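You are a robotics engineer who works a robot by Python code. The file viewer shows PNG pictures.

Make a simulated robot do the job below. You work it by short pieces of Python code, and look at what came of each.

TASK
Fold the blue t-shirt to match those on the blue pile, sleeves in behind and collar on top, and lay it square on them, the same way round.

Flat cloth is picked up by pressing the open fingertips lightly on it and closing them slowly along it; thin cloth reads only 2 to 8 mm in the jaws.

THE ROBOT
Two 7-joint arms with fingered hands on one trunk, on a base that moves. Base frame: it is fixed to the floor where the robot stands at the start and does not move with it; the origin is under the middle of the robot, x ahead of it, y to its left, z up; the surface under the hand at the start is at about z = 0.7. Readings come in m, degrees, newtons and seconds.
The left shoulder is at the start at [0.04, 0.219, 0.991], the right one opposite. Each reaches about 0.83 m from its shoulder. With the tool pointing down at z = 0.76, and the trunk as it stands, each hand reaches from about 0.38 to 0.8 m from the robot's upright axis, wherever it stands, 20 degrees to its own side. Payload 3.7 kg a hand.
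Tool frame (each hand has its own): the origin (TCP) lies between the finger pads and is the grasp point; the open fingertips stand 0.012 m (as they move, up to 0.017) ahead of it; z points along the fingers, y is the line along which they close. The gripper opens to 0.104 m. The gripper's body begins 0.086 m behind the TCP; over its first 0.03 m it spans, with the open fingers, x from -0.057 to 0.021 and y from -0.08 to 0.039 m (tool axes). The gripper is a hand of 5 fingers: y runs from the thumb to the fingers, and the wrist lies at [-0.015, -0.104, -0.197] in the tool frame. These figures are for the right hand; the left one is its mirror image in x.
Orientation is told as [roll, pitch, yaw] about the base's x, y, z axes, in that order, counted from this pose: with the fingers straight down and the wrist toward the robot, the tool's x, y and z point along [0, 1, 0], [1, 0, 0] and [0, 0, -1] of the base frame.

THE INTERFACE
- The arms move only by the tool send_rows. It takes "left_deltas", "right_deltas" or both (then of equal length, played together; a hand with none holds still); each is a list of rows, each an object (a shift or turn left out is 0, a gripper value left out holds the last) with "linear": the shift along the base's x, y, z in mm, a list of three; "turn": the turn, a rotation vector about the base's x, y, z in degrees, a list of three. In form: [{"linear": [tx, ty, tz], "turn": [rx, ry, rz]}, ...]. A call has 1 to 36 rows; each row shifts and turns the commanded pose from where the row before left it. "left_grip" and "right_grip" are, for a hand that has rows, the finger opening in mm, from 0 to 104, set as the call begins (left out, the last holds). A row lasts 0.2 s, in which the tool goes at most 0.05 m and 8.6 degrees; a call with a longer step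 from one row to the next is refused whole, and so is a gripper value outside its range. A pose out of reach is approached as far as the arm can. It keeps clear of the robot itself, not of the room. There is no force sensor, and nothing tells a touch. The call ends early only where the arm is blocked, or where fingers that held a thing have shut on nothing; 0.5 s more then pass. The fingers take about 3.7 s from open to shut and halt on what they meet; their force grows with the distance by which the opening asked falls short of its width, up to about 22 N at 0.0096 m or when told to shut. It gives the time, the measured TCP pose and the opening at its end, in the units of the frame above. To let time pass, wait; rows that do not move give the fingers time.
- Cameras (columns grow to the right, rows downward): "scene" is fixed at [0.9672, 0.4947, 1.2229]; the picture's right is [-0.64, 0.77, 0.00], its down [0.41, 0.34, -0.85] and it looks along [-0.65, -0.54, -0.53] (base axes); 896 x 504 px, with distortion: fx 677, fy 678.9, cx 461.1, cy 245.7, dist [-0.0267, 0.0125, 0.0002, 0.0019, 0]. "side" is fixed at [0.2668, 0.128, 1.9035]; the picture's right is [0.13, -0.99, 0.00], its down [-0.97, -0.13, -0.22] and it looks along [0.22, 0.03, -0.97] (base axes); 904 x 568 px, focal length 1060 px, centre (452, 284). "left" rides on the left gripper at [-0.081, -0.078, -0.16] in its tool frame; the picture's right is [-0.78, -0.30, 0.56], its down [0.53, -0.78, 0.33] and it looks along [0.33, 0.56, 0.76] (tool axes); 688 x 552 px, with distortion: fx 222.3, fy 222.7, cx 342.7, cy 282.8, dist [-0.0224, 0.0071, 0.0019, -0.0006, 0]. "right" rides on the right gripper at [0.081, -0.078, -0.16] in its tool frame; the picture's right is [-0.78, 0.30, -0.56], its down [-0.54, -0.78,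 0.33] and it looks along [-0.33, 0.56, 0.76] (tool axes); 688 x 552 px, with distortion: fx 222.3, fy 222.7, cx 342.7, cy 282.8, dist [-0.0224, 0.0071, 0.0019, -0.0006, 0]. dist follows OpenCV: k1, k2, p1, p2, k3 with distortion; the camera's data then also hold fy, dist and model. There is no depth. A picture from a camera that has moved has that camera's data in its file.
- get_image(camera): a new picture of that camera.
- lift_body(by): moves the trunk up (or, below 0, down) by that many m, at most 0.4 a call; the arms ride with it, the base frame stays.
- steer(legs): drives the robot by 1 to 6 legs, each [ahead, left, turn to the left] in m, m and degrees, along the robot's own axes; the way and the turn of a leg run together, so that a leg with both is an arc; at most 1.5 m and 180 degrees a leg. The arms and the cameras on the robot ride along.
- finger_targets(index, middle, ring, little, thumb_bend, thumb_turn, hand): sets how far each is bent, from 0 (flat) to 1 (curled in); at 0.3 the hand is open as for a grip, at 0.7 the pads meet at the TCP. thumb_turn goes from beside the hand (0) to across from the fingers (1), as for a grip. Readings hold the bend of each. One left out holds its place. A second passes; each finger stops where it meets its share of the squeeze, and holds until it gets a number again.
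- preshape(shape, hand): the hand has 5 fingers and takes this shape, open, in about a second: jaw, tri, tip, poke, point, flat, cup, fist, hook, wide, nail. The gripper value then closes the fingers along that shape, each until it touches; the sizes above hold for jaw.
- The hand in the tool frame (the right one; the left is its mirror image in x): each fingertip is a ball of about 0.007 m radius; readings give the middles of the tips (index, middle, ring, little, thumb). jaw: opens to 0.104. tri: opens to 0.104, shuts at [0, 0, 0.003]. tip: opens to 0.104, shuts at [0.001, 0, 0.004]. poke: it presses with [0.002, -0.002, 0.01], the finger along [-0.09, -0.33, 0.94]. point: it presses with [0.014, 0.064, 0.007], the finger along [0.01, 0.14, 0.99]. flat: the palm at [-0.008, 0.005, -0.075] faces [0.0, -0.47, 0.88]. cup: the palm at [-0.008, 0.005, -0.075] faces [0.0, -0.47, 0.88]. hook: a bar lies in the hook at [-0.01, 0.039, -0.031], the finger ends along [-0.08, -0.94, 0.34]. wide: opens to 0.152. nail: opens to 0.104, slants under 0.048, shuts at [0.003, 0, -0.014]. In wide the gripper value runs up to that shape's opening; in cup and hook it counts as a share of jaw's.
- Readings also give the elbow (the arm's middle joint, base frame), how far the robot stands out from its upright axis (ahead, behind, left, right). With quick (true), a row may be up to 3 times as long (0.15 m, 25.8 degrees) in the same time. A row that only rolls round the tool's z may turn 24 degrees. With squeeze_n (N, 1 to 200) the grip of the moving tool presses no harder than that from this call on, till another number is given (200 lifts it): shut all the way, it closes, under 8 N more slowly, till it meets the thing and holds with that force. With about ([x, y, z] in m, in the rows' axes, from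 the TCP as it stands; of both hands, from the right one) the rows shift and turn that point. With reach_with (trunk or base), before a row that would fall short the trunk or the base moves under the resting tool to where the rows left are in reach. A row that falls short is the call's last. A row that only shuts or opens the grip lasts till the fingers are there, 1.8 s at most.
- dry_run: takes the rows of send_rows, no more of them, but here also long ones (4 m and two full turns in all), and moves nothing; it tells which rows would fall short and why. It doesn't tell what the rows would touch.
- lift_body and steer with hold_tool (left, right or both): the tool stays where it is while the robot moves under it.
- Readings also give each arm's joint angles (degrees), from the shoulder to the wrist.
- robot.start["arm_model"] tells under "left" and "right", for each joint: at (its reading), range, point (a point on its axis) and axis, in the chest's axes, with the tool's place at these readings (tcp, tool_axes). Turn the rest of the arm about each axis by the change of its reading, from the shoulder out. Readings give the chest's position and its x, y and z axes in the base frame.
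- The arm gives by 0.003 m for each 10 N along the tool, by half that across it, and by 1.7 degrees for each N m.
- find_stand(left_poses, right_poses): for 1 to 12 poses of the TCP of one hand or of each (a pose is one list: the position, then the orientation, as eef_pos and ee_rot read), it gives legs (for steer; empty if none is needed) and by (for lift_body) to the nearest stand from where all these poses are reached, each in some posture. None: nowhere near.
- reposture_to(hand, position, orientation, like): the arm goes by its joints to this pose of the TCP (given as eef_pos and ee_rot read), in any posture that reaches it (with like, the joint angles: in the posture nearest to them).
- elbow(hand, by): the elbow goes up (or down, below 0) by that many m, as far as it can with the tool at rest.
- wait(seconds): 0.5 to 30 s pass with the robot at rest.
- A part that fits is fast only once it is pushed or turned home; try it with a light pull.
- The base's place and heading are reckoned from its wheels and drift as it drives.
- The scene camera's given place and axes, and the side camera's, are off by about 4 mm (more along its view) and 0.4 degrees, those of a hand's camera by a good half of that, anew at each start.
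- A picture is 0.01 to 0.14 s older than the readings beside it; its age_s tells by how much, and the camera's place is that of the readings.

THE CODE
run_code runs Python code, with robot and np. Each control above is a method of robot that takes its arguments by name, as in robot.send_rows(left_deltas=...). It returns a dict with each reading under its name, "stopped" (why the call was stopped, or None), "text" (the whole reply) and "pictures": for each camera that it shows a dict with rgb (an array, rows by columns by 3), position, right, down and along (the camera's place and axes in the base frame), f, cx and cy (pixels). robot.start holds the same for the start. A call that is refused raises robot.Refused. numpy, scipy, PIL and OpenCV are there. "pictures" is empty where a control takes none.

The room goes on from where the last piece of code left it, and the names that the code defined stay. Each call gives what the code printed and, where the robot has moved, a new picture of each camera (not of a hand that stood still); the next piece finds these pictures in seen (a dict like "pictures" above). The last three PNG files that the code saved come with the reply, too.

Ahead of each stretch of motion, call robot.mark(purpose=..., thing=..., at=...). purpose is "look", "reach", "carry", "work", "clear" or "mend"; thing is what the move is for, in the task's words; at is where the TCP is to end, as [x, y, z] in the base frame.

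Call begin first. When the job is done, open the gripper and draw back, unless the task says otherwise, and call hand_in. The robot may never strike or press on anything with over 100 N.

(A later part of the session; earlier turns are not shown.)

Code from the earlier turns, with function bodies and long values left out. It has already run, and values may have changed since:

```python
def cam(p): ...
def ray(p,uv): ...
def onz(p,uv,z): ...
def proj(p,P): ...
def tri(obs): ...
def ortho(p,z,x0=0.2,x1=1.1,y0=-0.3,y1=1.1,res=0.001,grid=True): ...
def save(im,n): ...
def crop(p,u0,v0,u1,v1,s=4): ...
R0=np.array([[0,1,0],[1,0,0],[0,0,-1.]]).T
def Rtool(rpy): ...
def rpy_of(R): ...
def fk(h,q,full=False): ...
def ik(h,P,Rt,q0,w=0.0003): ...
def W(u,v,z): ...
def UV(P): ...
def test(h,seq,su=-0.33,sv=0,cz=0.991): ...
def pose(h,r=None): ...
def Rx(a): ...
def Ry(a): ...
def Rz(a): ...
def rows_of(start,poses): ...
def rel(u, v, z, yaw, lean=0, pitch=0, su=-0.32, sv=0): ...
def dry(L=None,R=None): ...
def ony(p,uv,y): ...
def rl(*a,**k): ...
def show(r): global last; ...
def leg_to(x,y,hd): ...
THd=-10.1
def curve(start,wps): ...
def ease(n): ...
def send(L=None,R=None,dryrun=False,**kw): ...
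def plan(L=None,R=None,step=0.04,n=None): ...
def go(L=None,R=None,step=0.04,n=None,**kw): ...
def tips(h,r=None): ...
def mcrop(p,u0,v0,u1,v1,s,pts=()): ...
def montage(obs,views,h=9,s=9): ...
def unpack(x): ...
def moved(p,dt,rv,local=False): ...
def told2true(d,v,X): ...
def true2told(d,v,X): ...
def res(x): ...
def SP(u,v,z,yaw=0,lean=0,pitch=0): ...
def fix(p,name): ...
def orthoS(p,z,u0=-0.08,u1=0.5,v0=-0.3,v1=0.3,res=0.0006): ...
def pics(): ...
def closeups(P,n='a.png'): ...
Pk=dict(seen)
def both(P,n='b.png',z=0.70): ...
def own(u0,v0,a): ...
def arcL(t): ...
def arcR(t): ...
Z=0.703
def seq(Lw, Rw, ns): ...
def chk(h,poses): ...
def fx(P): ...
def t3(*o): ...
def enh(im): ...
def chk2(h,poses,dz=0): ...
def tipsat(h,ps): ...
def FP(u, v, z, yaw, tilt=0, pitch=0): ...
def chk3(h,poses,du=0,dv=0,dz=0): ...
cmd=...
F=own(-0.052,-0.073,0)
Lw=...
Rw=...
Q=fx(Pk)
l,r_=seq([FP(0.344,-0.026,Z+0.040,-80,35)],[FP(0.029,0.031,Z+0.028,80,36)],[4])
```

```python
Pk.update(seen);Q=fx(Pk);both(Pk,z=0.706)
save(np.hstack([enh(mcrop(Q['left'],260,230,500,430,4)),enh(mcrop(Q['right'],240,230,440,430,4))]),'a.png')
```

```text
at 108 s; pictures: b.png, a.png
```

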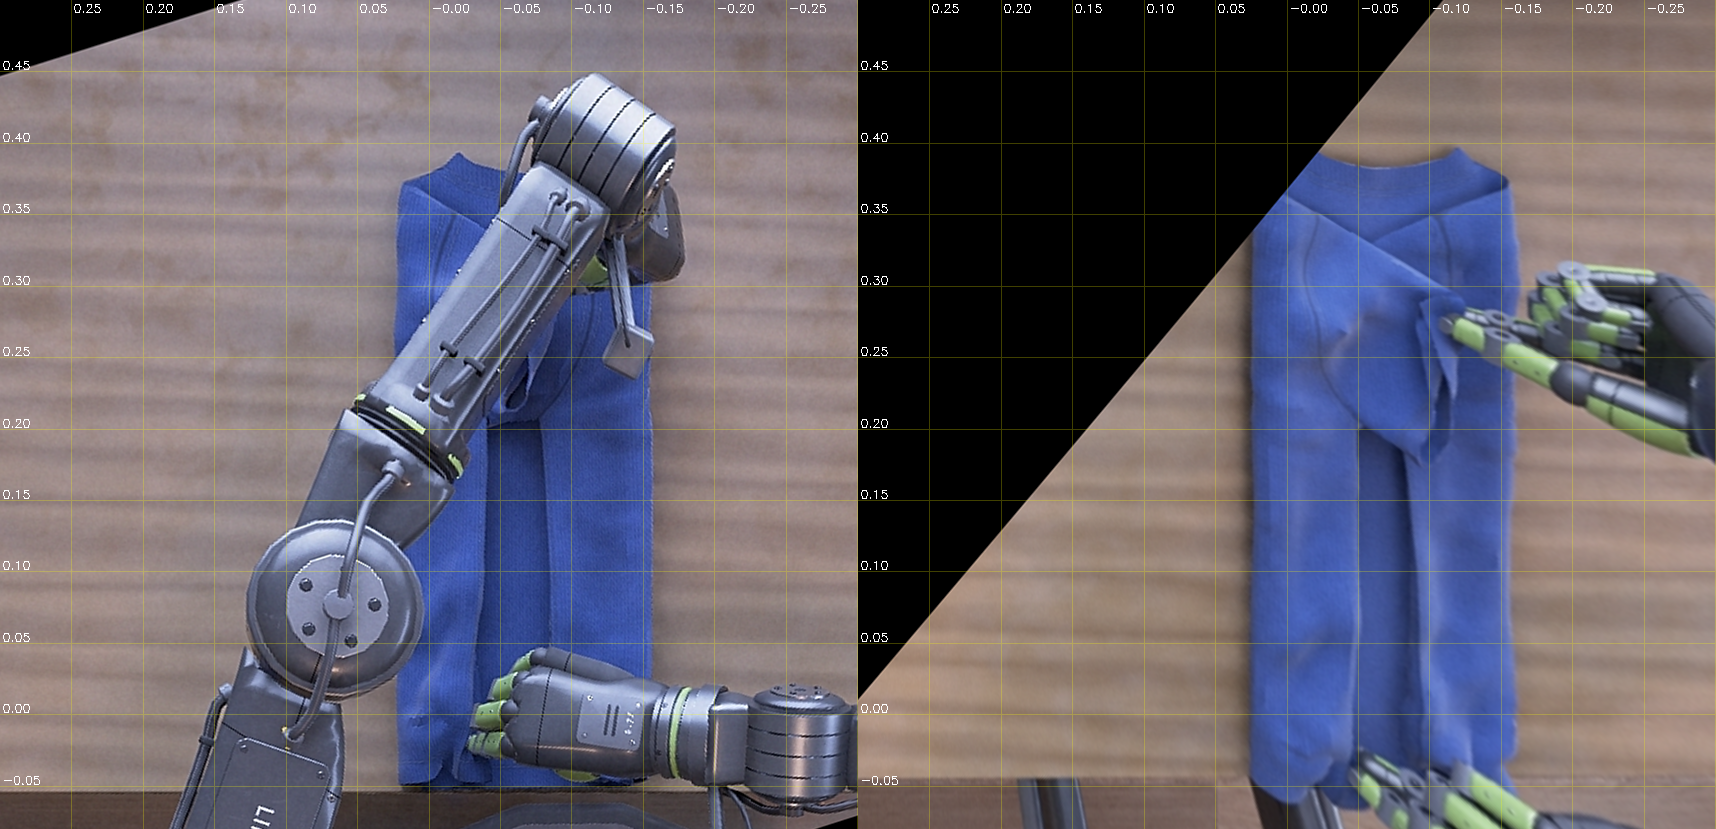

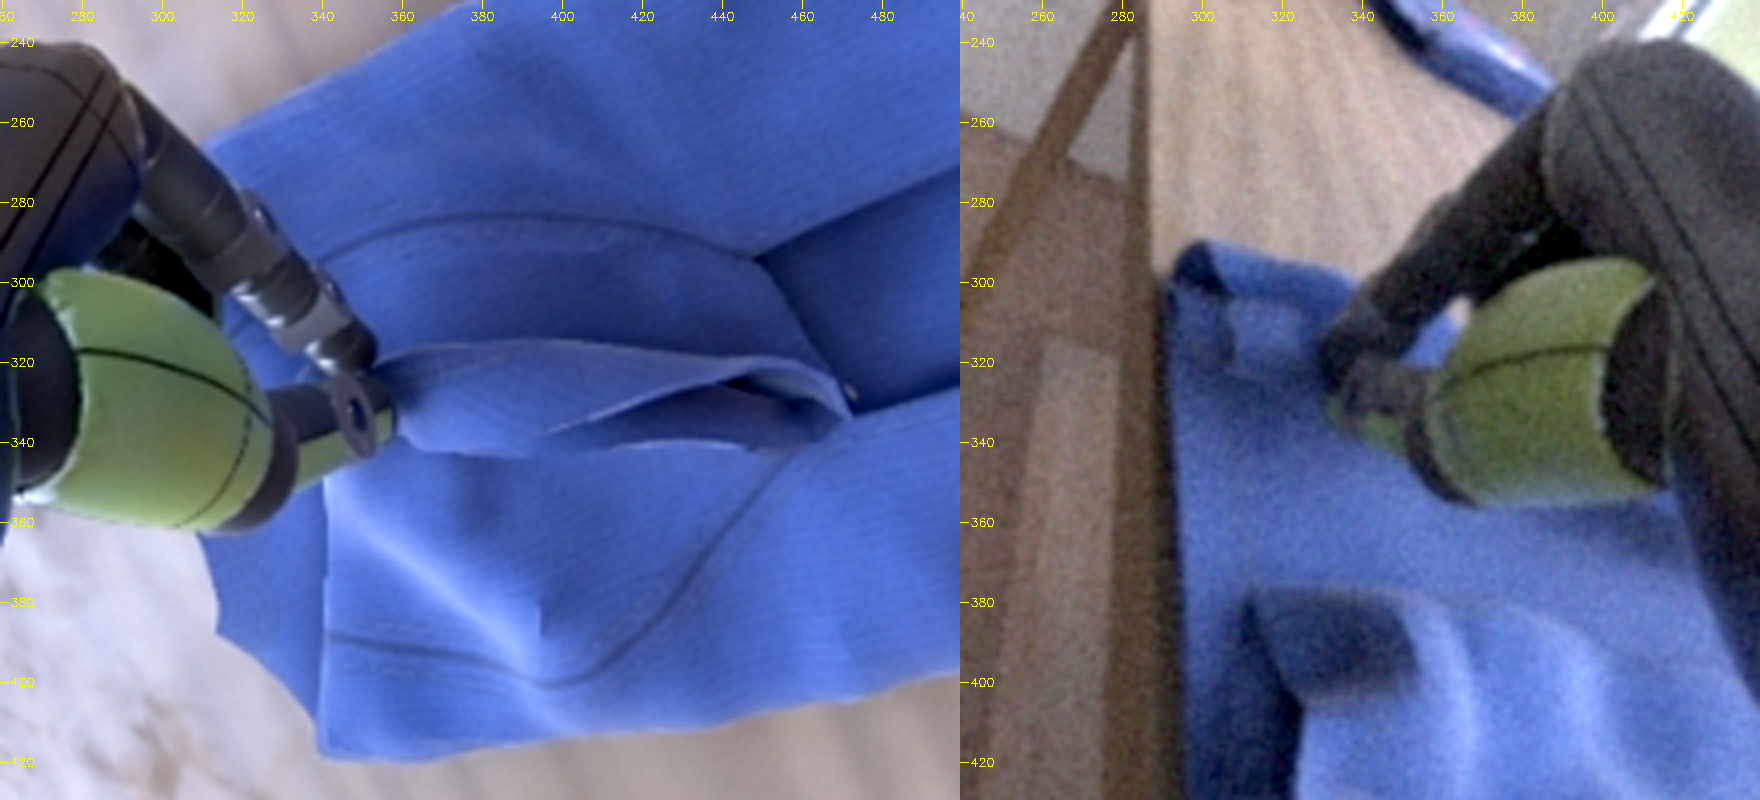

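```python
robot.mark(purpose='clear',thing='left sleeve and hem of the blue t-shirt',at=[float(x) for x in F(0.35,0.04,0.81)[0]])
r=send([cmd['left']],[cmd['right']],left_grip=24,right_grip=22)
Lw=[FP(0.342,-0.050,Z+0.033,-78,22),FP(0.338,-0.078,Z+0.031,-75,10),FP(0.338,-0.075,Z+0.075,-68,5),FP(0.35,0.03,Z+0.12,-40,0)]
Rw=[FP(0.029,0.015,Z+0.024,78,24),FP(0.029,-0.004,Z+0.023,75,14),FP(0.035,-0.02,Z+0.07,68,10),FP(0.13,-0.12,Z+0.12,40,0)]
l,r_=seq(Lw,Rw,[3,3,3,6])
if send(l,r_,dryrun=True): r=send(l,r_)
```

```text
stopped None
time 109.1
left_eef_pos [0.6412, 0.0801, 0.7426]
left_ee_rot [7.1, 34.4, -88.0]
left_width 0.0256
right_eef_pos [0.3407, 0.1905, 0.7304]
right_ee_rot [7.1, -35.2, 67.4]
right_width 0.0229
robot x, y, heading [0.0527, 0.179, -8.8]
chest position [0.0531, 0.1812, 0.99]
left uvz [ 0.2921 -0.0986] 0.7426 err [ 0.1  0.4 -0.4] tips [0.0, 0.0188, 0.0041] [-0.0003, -0.0203, 0.0028] [0.6, 0.93, 0.95, 0.96, 0.6, 1.0]
right uvz [-0.0231 -0.0426] 0.7304 err [-0.2 -0.6 -0.6] tips [-0.0002, 0.019, 0.0037] [-0.0006, -0.019, 0.0032] [0.6, 0.93, 0.95, 0.97, 0.61, 1.0]
["left joints allow a turn about the tool's z of: [0.0, -100.0]", "right joints allow a turn about the tool's z of: [50.0, -80.0]"]
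dry ok
stopped None
time 113.0
left_eef_pos [0.657, 0.1348, 0.8231]
left_ee_rot [0.0, 0.0, -50.0]
left_width 0.0256
right_eef_pos [0.4139, 0.0244, 0.8223]
right_ee_rot [-0.1, 0.0, 29.6]
right_width 0.0229
robot x, y, heading [0.0527, 0.179, -8.8]
chest position [0.0531, 0.1821, 0.9904]
left uvz [ 0.298 -0.042] 0.8231 err [0.2 1.  0.1] tips [0.0, 0.0188, 0.0041] [-0.0003, -0.0203, 0.0028] [0.6, 0.93, 0.95, 0.96, 0.6, 1.0]
right uvz [ 0.0781 -0.1933] 0.8223 err [ 0.  -0.3 -0.7] tips [-0.0002, 0.019, 0.0037] [-0.0006, -0.019, 0.0032] [0.6, 0.93, 0.95, 0.96, 0.61, 1.0]
["left joints allow a turn about the tool's z of: [60.0, -120.0]", "right joints allow a turn about the tool's z of: [330.0, -20.0]"]
at 113 s; pictures: scene, right, left, side
```

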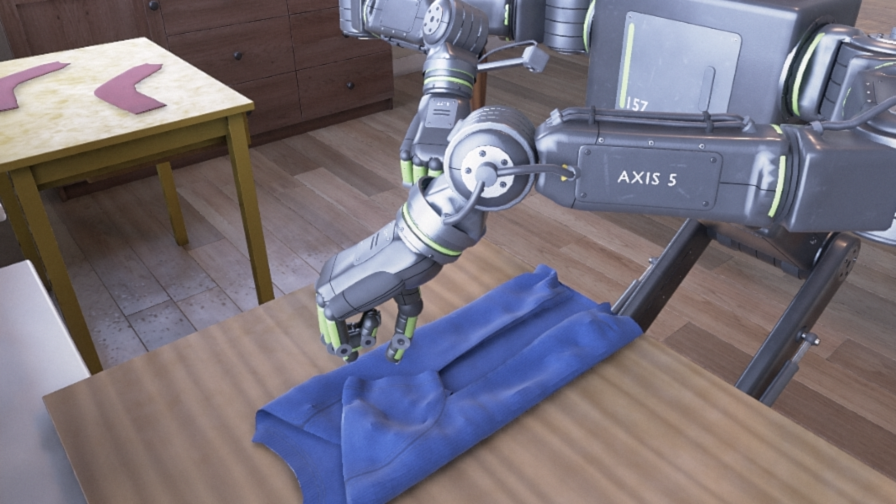

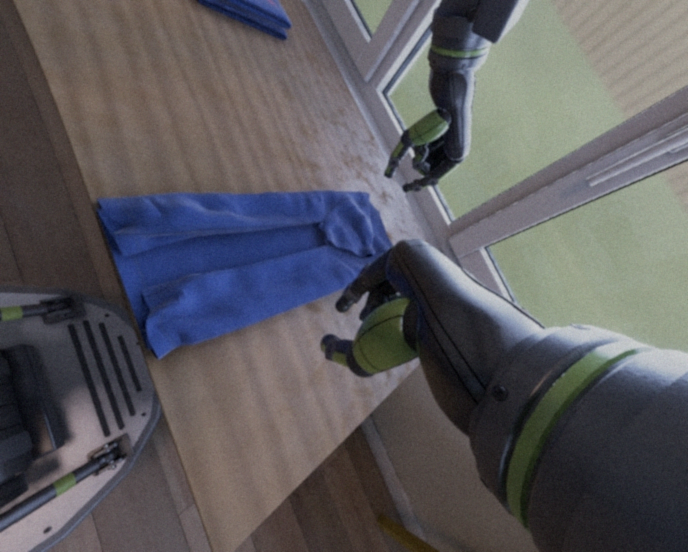

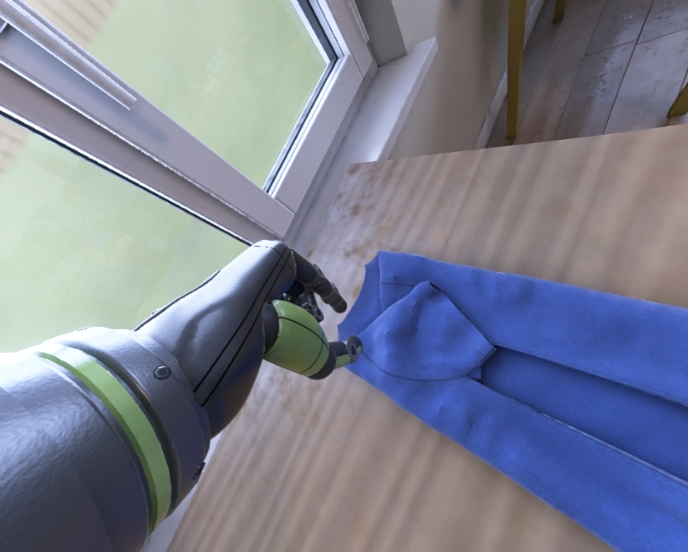

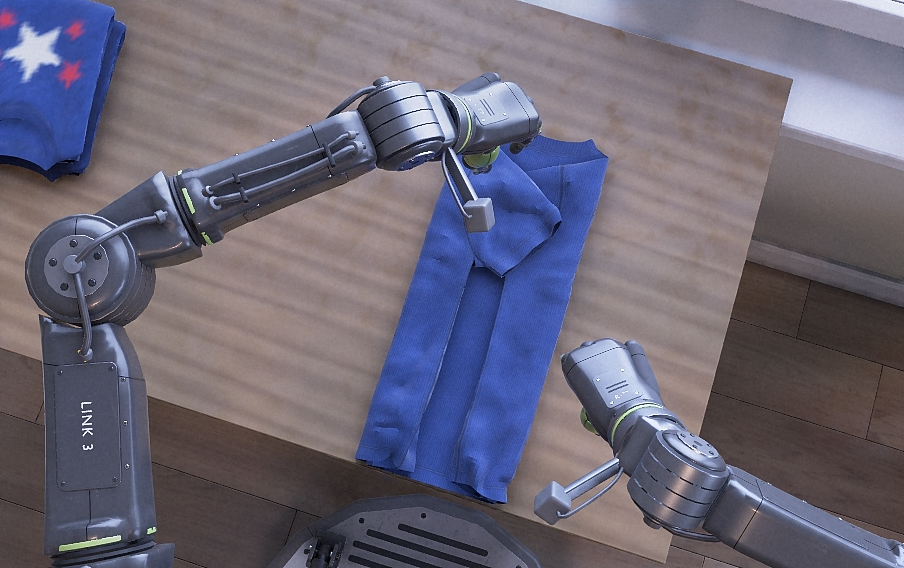

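```python
Pk.update(seen);Q=fx(Pk);both(Pk,z=0.706)
save(enh(mcrop(Q['scene'],230,250,680,504,3)),'a.png')
save(enh(mcrop(Q['left'],280,200,688,480,3)),'c.png')
```

```text
at 113 s; pictures: b.png, a.png, c.png
```

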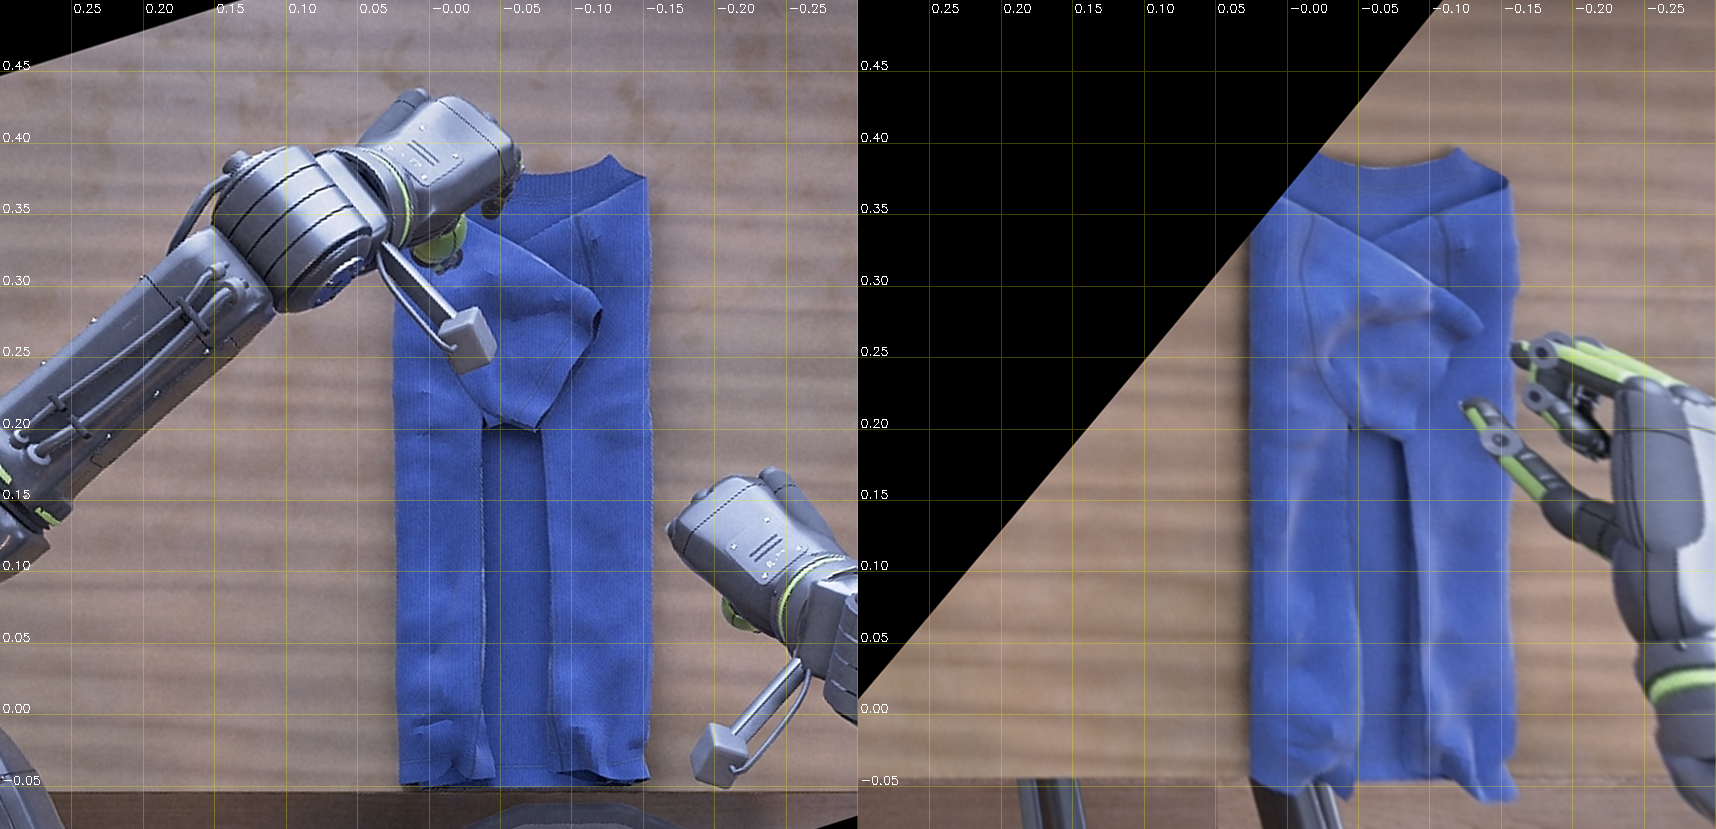

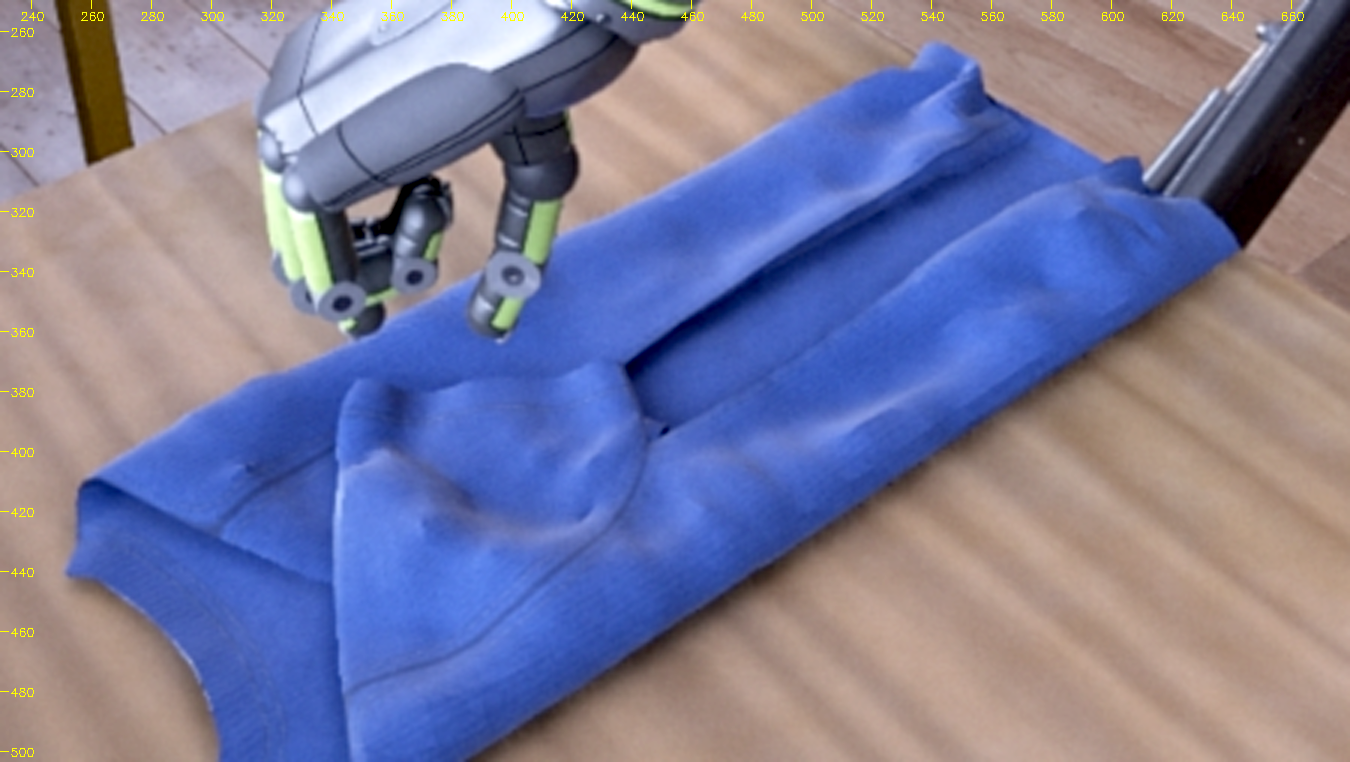

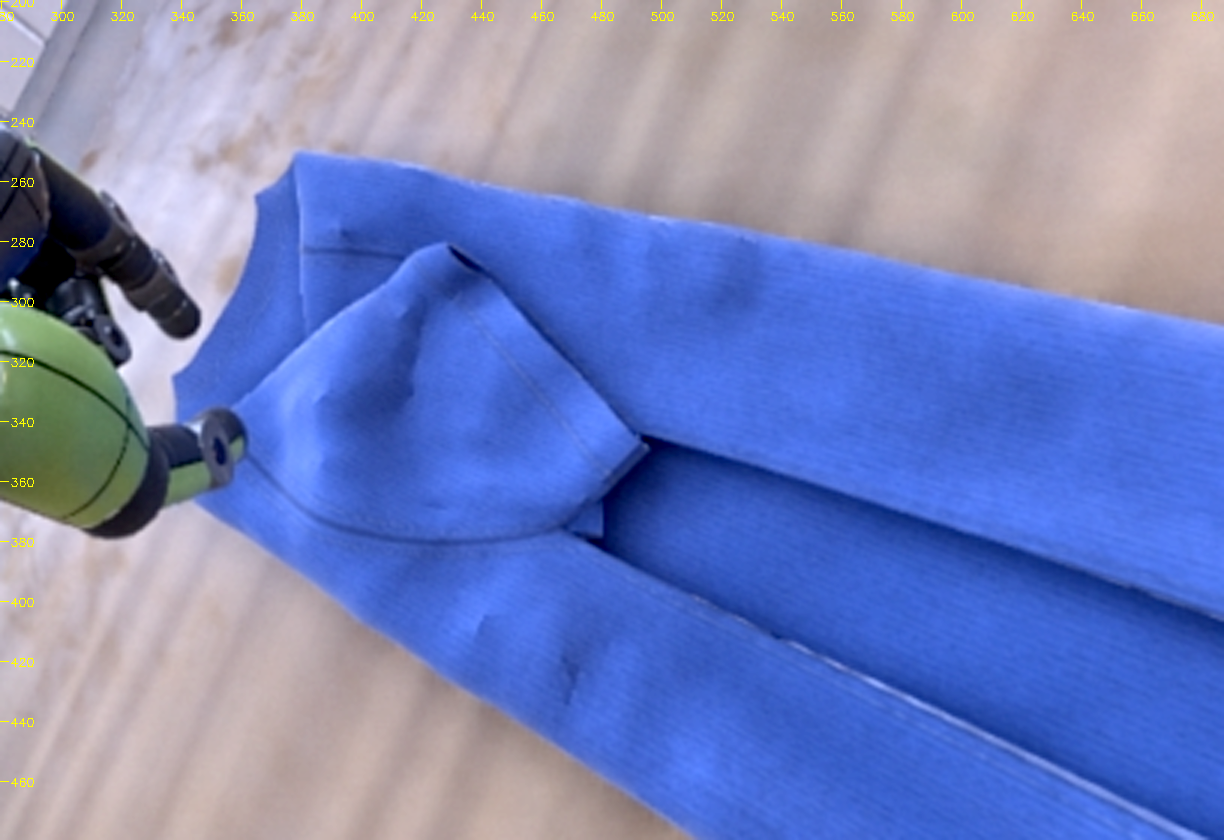

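```python
def SH(h,u,v,z,tilt=0,lean=20,yaw=0):
    # tilt>0: hand body tips away from the robot; lean and yaw are outward/inward, mirrored for the hands
    s=1 if h=='left' else -1
    return W(u,v,z),Rz(THd)@Ry(tilt)@Rz(-s*yaw)@Rx(-s*lean)@R0
def camgap(l,r_):
    return min(np.linalg.norm((a[0]+a[1]@[-0.081,-0.078,-0.16])-(b[0]+b[1]@[0.081,-0.078,-0.16])) for a,b in zip(l,r_))
gL=(0.364,0.007);gR=(0.370,-0.139)
l,r_=seq([SH('left',0.345,0.005,0.80,3,15,10),SH('left',*gL,0.742,7)],[SH('right',0.30,-0.165,0.81,3,18,10),SH('right',*gR,0.742,7)],[7,5])
print(camgap(l,r_))
robot.mark(purpose='reach',thing='shoulders of the blue t-shirt',at=[float(x) for x in W(*gL,0.713)])
if send(l,r_,dryrun=True): r=send(l,r_,left_grip=30,right_grip=30)
```

```text
0.10339048538167925
dry ok
stopped None
time 116.9
left_eef_pos [0.7304, 0.1727, 0.7418]
left_ee_rot [-19.8, 7.0, -10.0]
left_width 0.0306
right_eef_pos [0.7106, 0.0263, 0.7419]
right_ee_rot [19.9, 6.8, -10.0]
right_width 0.0289
robot x, y, heading [0.0527, 0.179, -8.8]
chest position [0.0547, 0.1825, 0.989]
left uvz [0.3636 0.0082] 0.7418 err [-0.1  1.2 -0.2] tips [-0.0003, 0.0218, 0.0035] [0.0005, -0.0232, 0.0026] [0.58, 0.93, 0.95, 0.96, 0.58, 1.0]
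right uvz [ 0.3698 -0.1394] 0.7419 err [-0.2 -0.4 -0.1] tips [0.0014, 0.0206, 0.0043] [-0.0002, -0.0232, 0.0027] [0.58, 0.93, 0.95, 0.96, 0.58, 1.0]
["left joints allow a turn about the tool's z of: [50.0, -60.0]", "right joints allow a turn about the tool's z of: [50.0, -20.0]"]
at 117 s; pictures: scene, right, left, side
```

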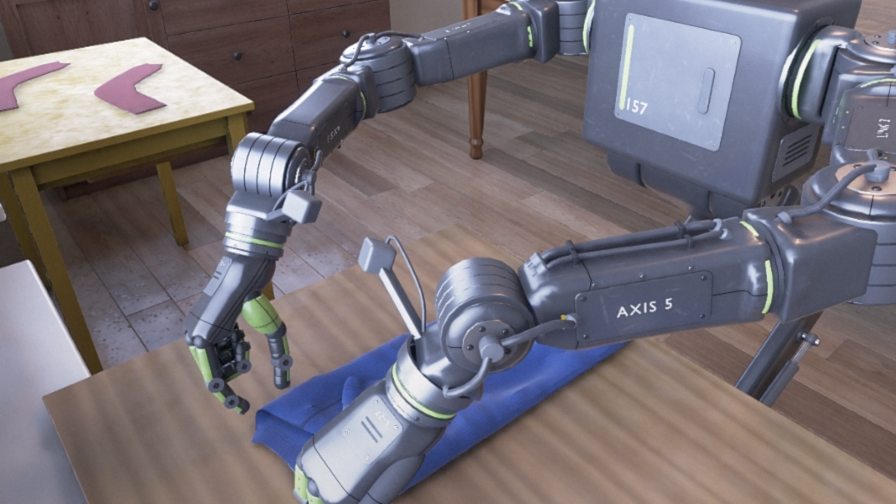

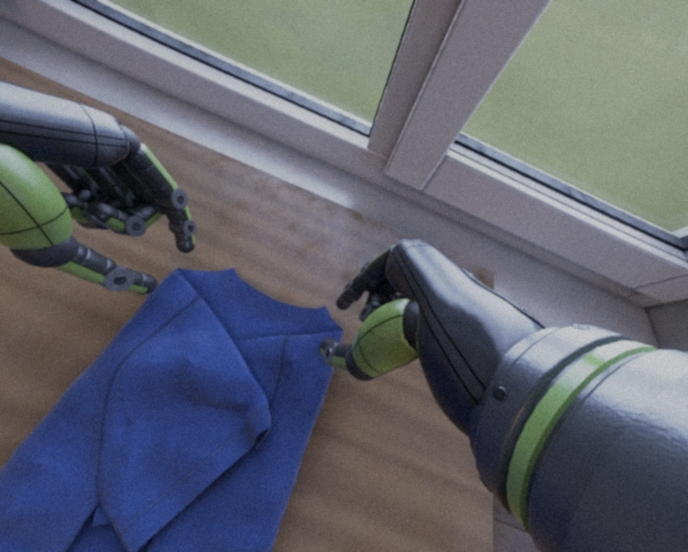

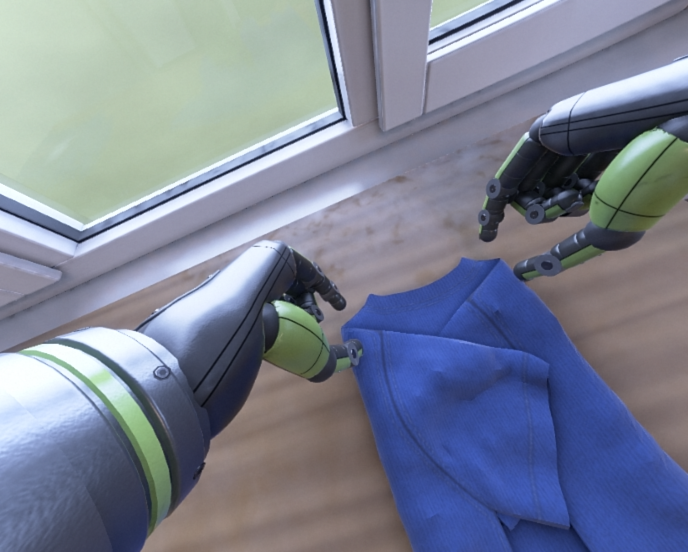

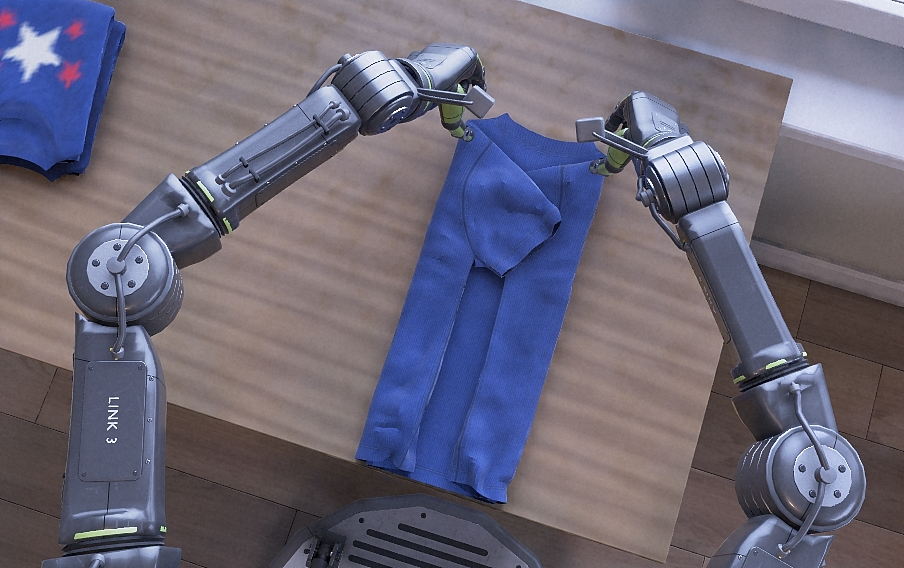

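```python
Pk.update(seen);Q=fx(Pk)
TL=tipsat('left',SH('left',*gL,0.712,7));TR=tipsat('right',SH('right',*gR,0.712,7));print(UV(TL),TL[:,2],UV(TR),TR[:,2])
save(np.hstack([enh(mcrop(Q['left'],280,260,430,410,5,TL)),enh(mcrop(Q['right'],260,260,410,410,5,TR))]),'a.png')
save(np.hstack([orthoS(Q['left'],0.704,0.28,0.43,-0.17,0.05,0.0003),orthoS(Q['right'],0.704,0.28,0.43,-0.17,0.05,0.0003)]),'b.png')
```

```text
[[0.38524919 0.00552102]
 [0.34065434 0.00658059]] [0.70618068 0.71223264] [[ 0.39001237 -0.13621374]
 [ 0.34665539 -0.13826448]] [0.70595419 0.71224122]
at 117 s; pictures: a.png, b.png
```

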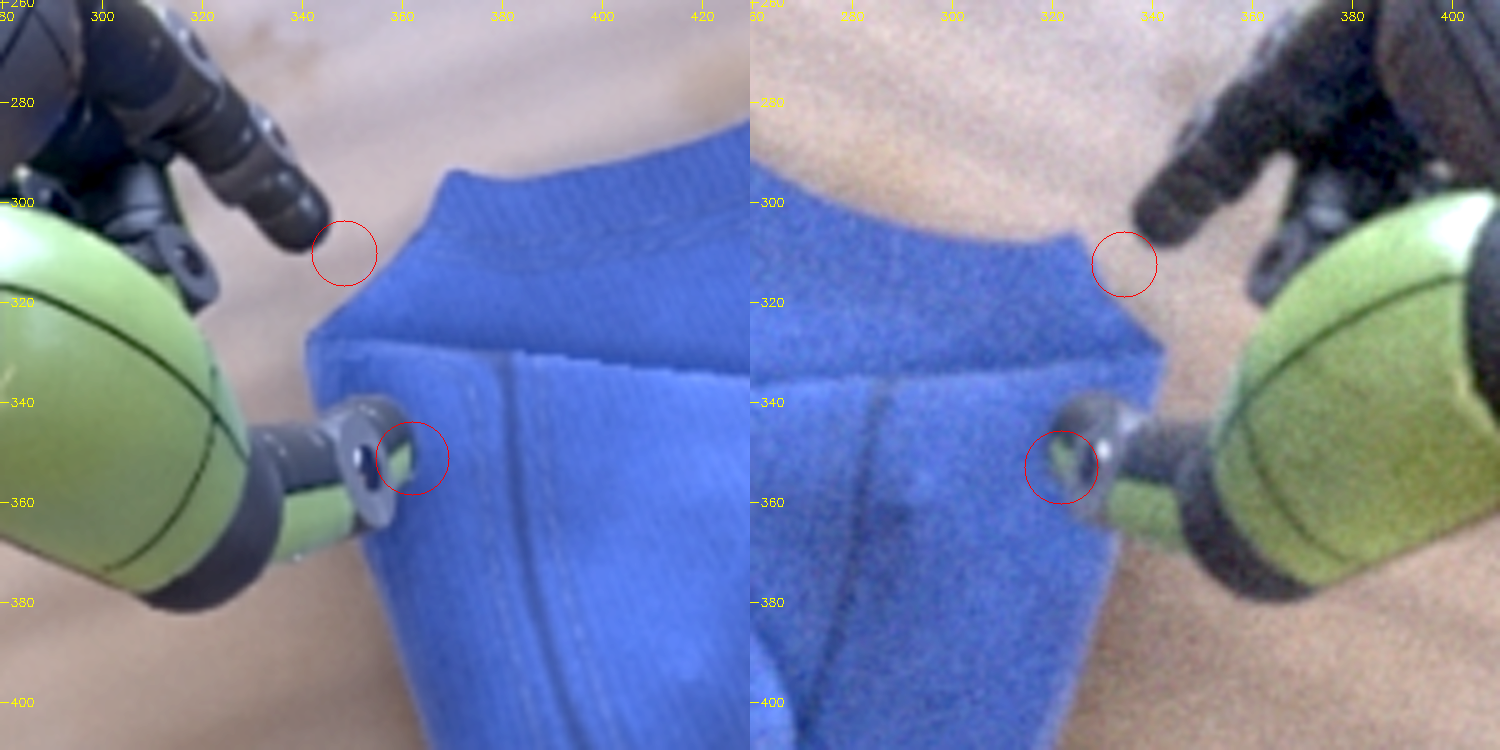

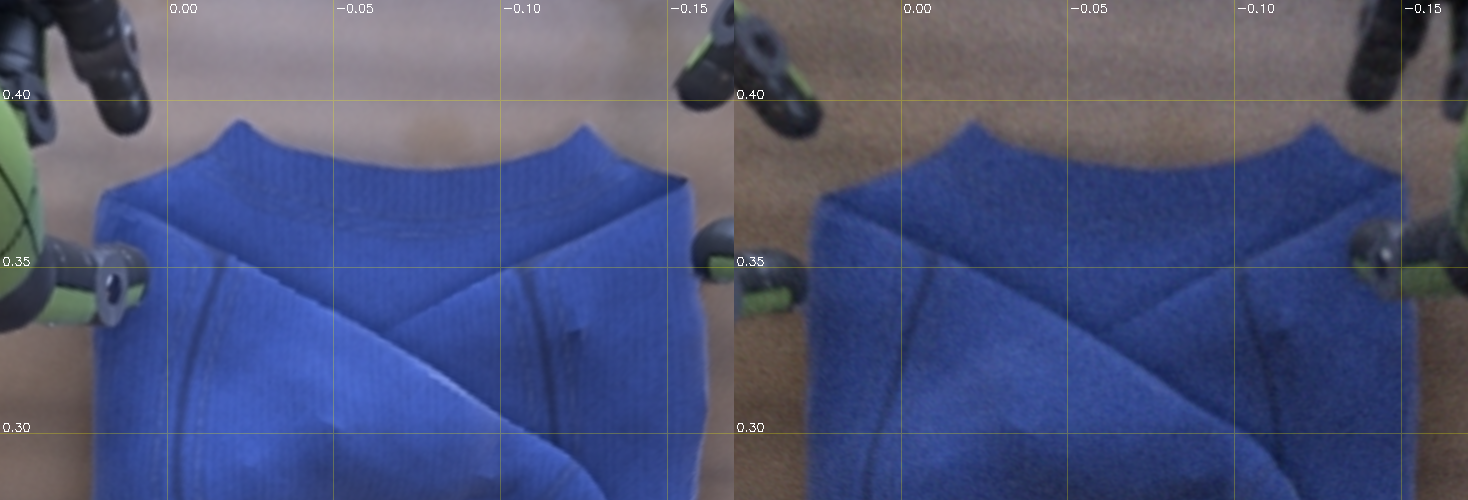

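```python
gL=(0.362,0.006);gR=(0.368,-0.140)
r=go([SH('left',*gL,0.7095,7)],[SH('right',*gR,0.7095,7)],n=4)
```

```text
stopped None
time 118.2
left_eef_pos [0.7282, 0.1711, 0.7118]
left_ee_rot [-19.9, 6.8, -10.0]
left_width 0.031
right_eef_pos [0.7085, 0.026, 0.7111]
right_ee_rot [19.9, 6.7, -10.0]
right_width 0.0293
robot x, y, heading [0.0527, 0.179, -8.8]
chest position [0.0538, 0.1824, 0.989]
left uvz [0.3618 0.0062] 0.7118 err [-0.2  0.3  2.3] tips [-0.0001, 0.0209, 0.0042] [0.0005, -0.0232, 0.0026] [0.59, 0.93, 0.95, 0.96, 0.58, 1.0]
right uvz [ 0.3678 -0.1401] 0.7111 err [-0.2 -0.   1.6] tips [0.001, 0.0219, 0.0035] [-0.0002, -0.0232, 0.0027] [0.58, 0.93, 0.95, 0.96, 0.58, 1.0]
["left joints allow a turn about the tool's z of: [50.0, -60.0]", "right joints allow a turn about the tool's z of: [50.0, -20.0]"]
at 118 s; pictures: scene, right, left, side
```

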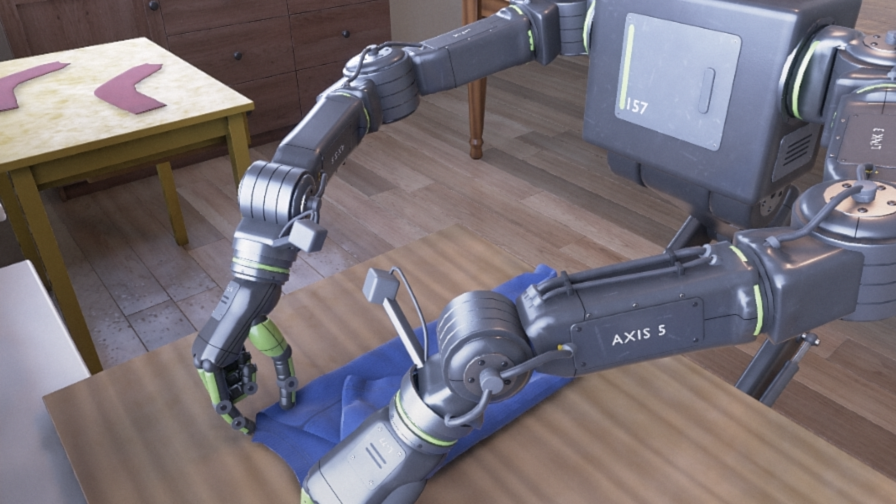

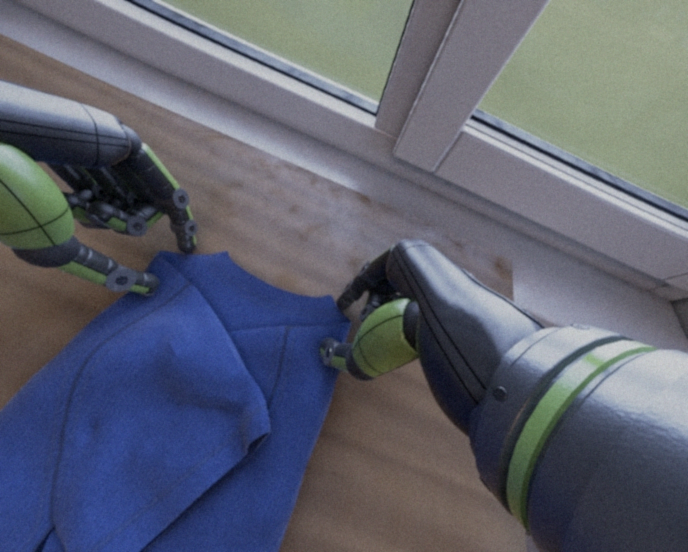

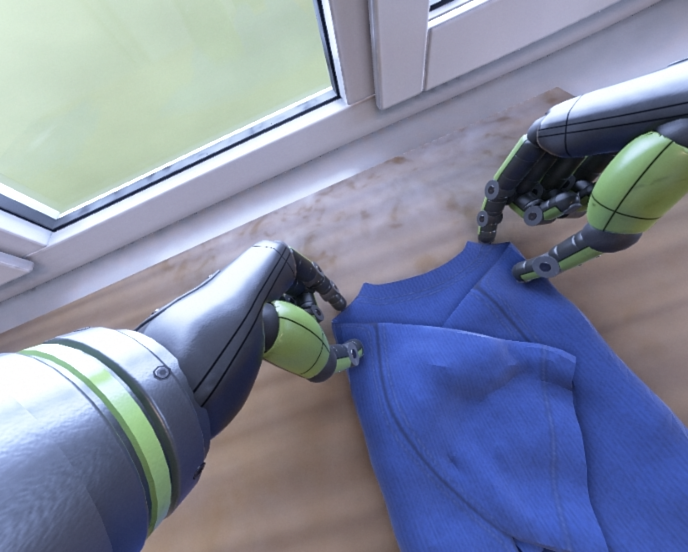

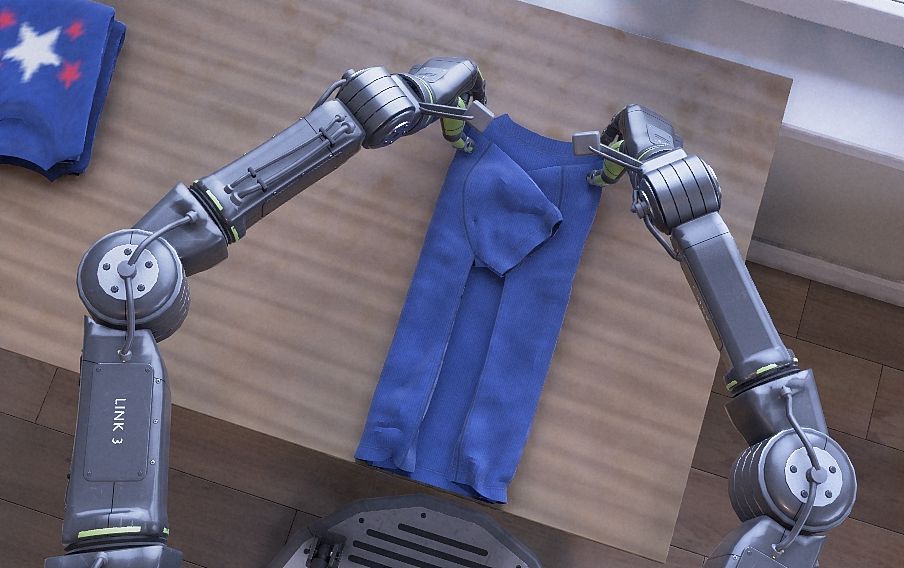

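```python
Pk.update(seen);Q=fx(Pk)
save(np.vstack([np.hstack([enh(mcrop(Q['left'],290,270,410,390,6)),enh(mcrop(Q['right'],280,270,400,390,6))]),np.hstack([enh(mcrop(Q['right'],110,190,230,310,6)),enh(mcrop(Q['left'],450,180,570,300,6))])]),'a.png')
```

```text
at 118 s; pictures: a.png
```

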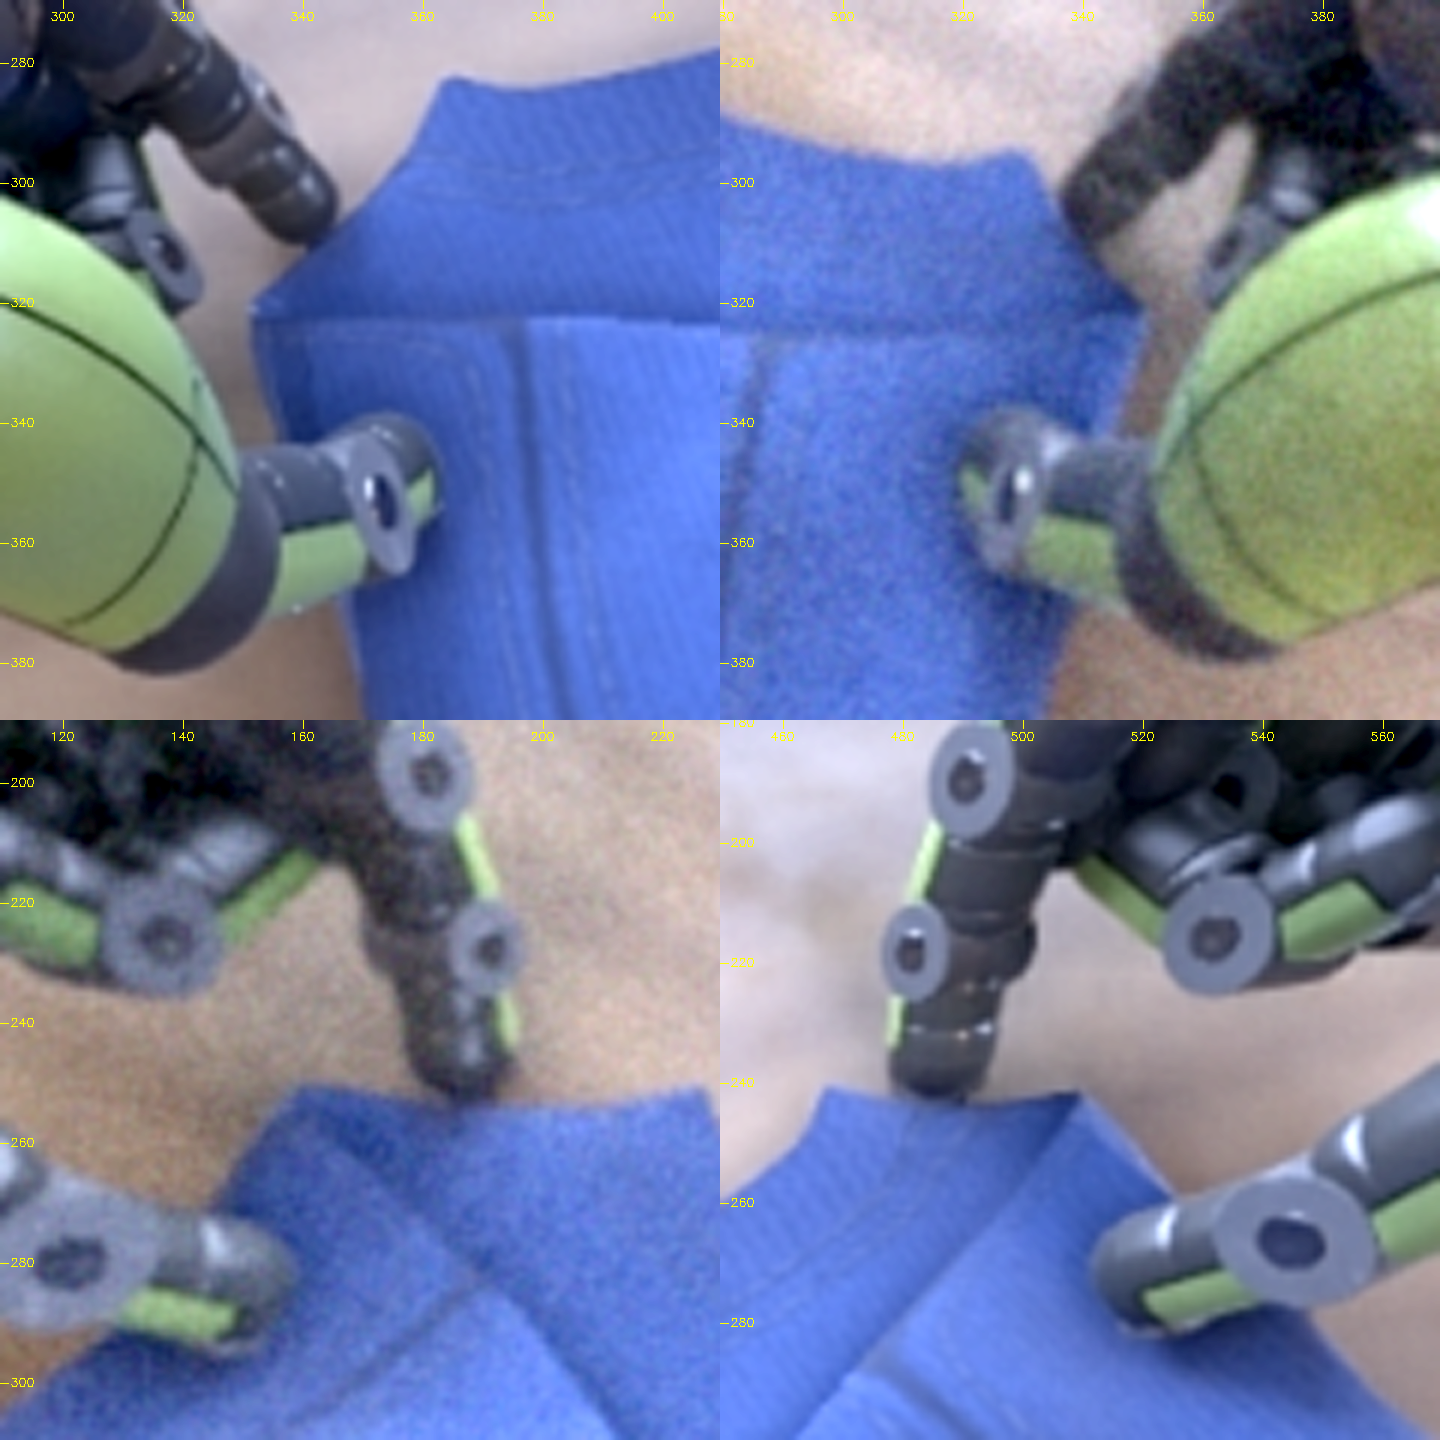

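```python
r=send([SH('left',*gL,0.710,5.5)],[SH('right',*gR,0.7095,5.5)])
r=send([cmd['left'],SH('left',*gL,0.715,5.5),SH('left',0.358,0.006,0.724,5.5)],[cmd['right'],SH('right',*gR,0.715,5.5),SH('right',0.364,-0.140,0.724,5.5)],left_grip=0,right_grip=0,squeeze_n=10)
```

```text
stopped None
time 119.4
left_eef_pos [0.7277, 0.1713, 0.7116]
left_ee_rot [-19.9, 5.4, -10.0]
left_width 0.0291
right_eef_pos [0.7082, 0.0262, 0.7105]
right_ee_rot [19.7, 5.5, -9.8]
right_width 0.031
robot x, y, heading [0.0527, 0.179, -8.8]
chest position [0.0536, 0.1826, 0.989]
left uvz [0.3612 0.0063] 0.7116 err [-0.7  0.5  1.6] tips [0.0004, 0.0222, 0.0037] [0.0005, -0.0232, 0.0026] [0.58, 0.93, 0.95, 0.96, 0.59, 1.0]
right uvz [ 0.3675 -0.1399] 0.7105 err [-0.5  0.2  1. ] tips [0.0004, 0.0215, 0.0039] [-0.0002, -0.0232, 0.0027] [0.58, 0.93, 0.95, 0.96, 0.58, 1.0]
["left joints allow a turn about the tool's z of: [50.0, -60.0]", "right joints allow a turn about the tool's z of: [50.0, -20.0]"]
stopped None
time 122.2
left_eef_pos [0.724, 0.1727, 0.7237]
left_ee_rot [-19.9, 5.5, -10.0]
left_width 0.0
right_eef_pos [0.7041, 0.0256, 0.7238]
right_ee_rot [19.6, 5.6, -9.9]
right_width 0.0
robot x, y, heading [0.0527, 0.179, -8.8]
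chest position [0.0544, 0.1825, 0.994]
left uvz [0.3573 0.0071] 0.7237 err [-0.5  1.2 -0.3] tips [-0.0028, 0.0064, 0.0055] [-0.0011, -0.0083, 0.0039] [0.67, 0.99, 1.0, 1.0, 0.7, 1.0]
right uvz [ 0.3636 -0.1412] 0.7238 err [-0.7 -1.1 -0.2] tips [0.0018, 0.0025, 0.0039] [-0.0018, -0.0053, 0.0043] [0.7, 0.99, 1.0, 1.0, 0.7, 1.0]
["left joints allow a turn about the tool's z of: [50.0, -60.0]", "right joints allow a turn about the tool's z of: [50.0, -20.0]"]
at 122 s; pictures: scene, right, left, side
```

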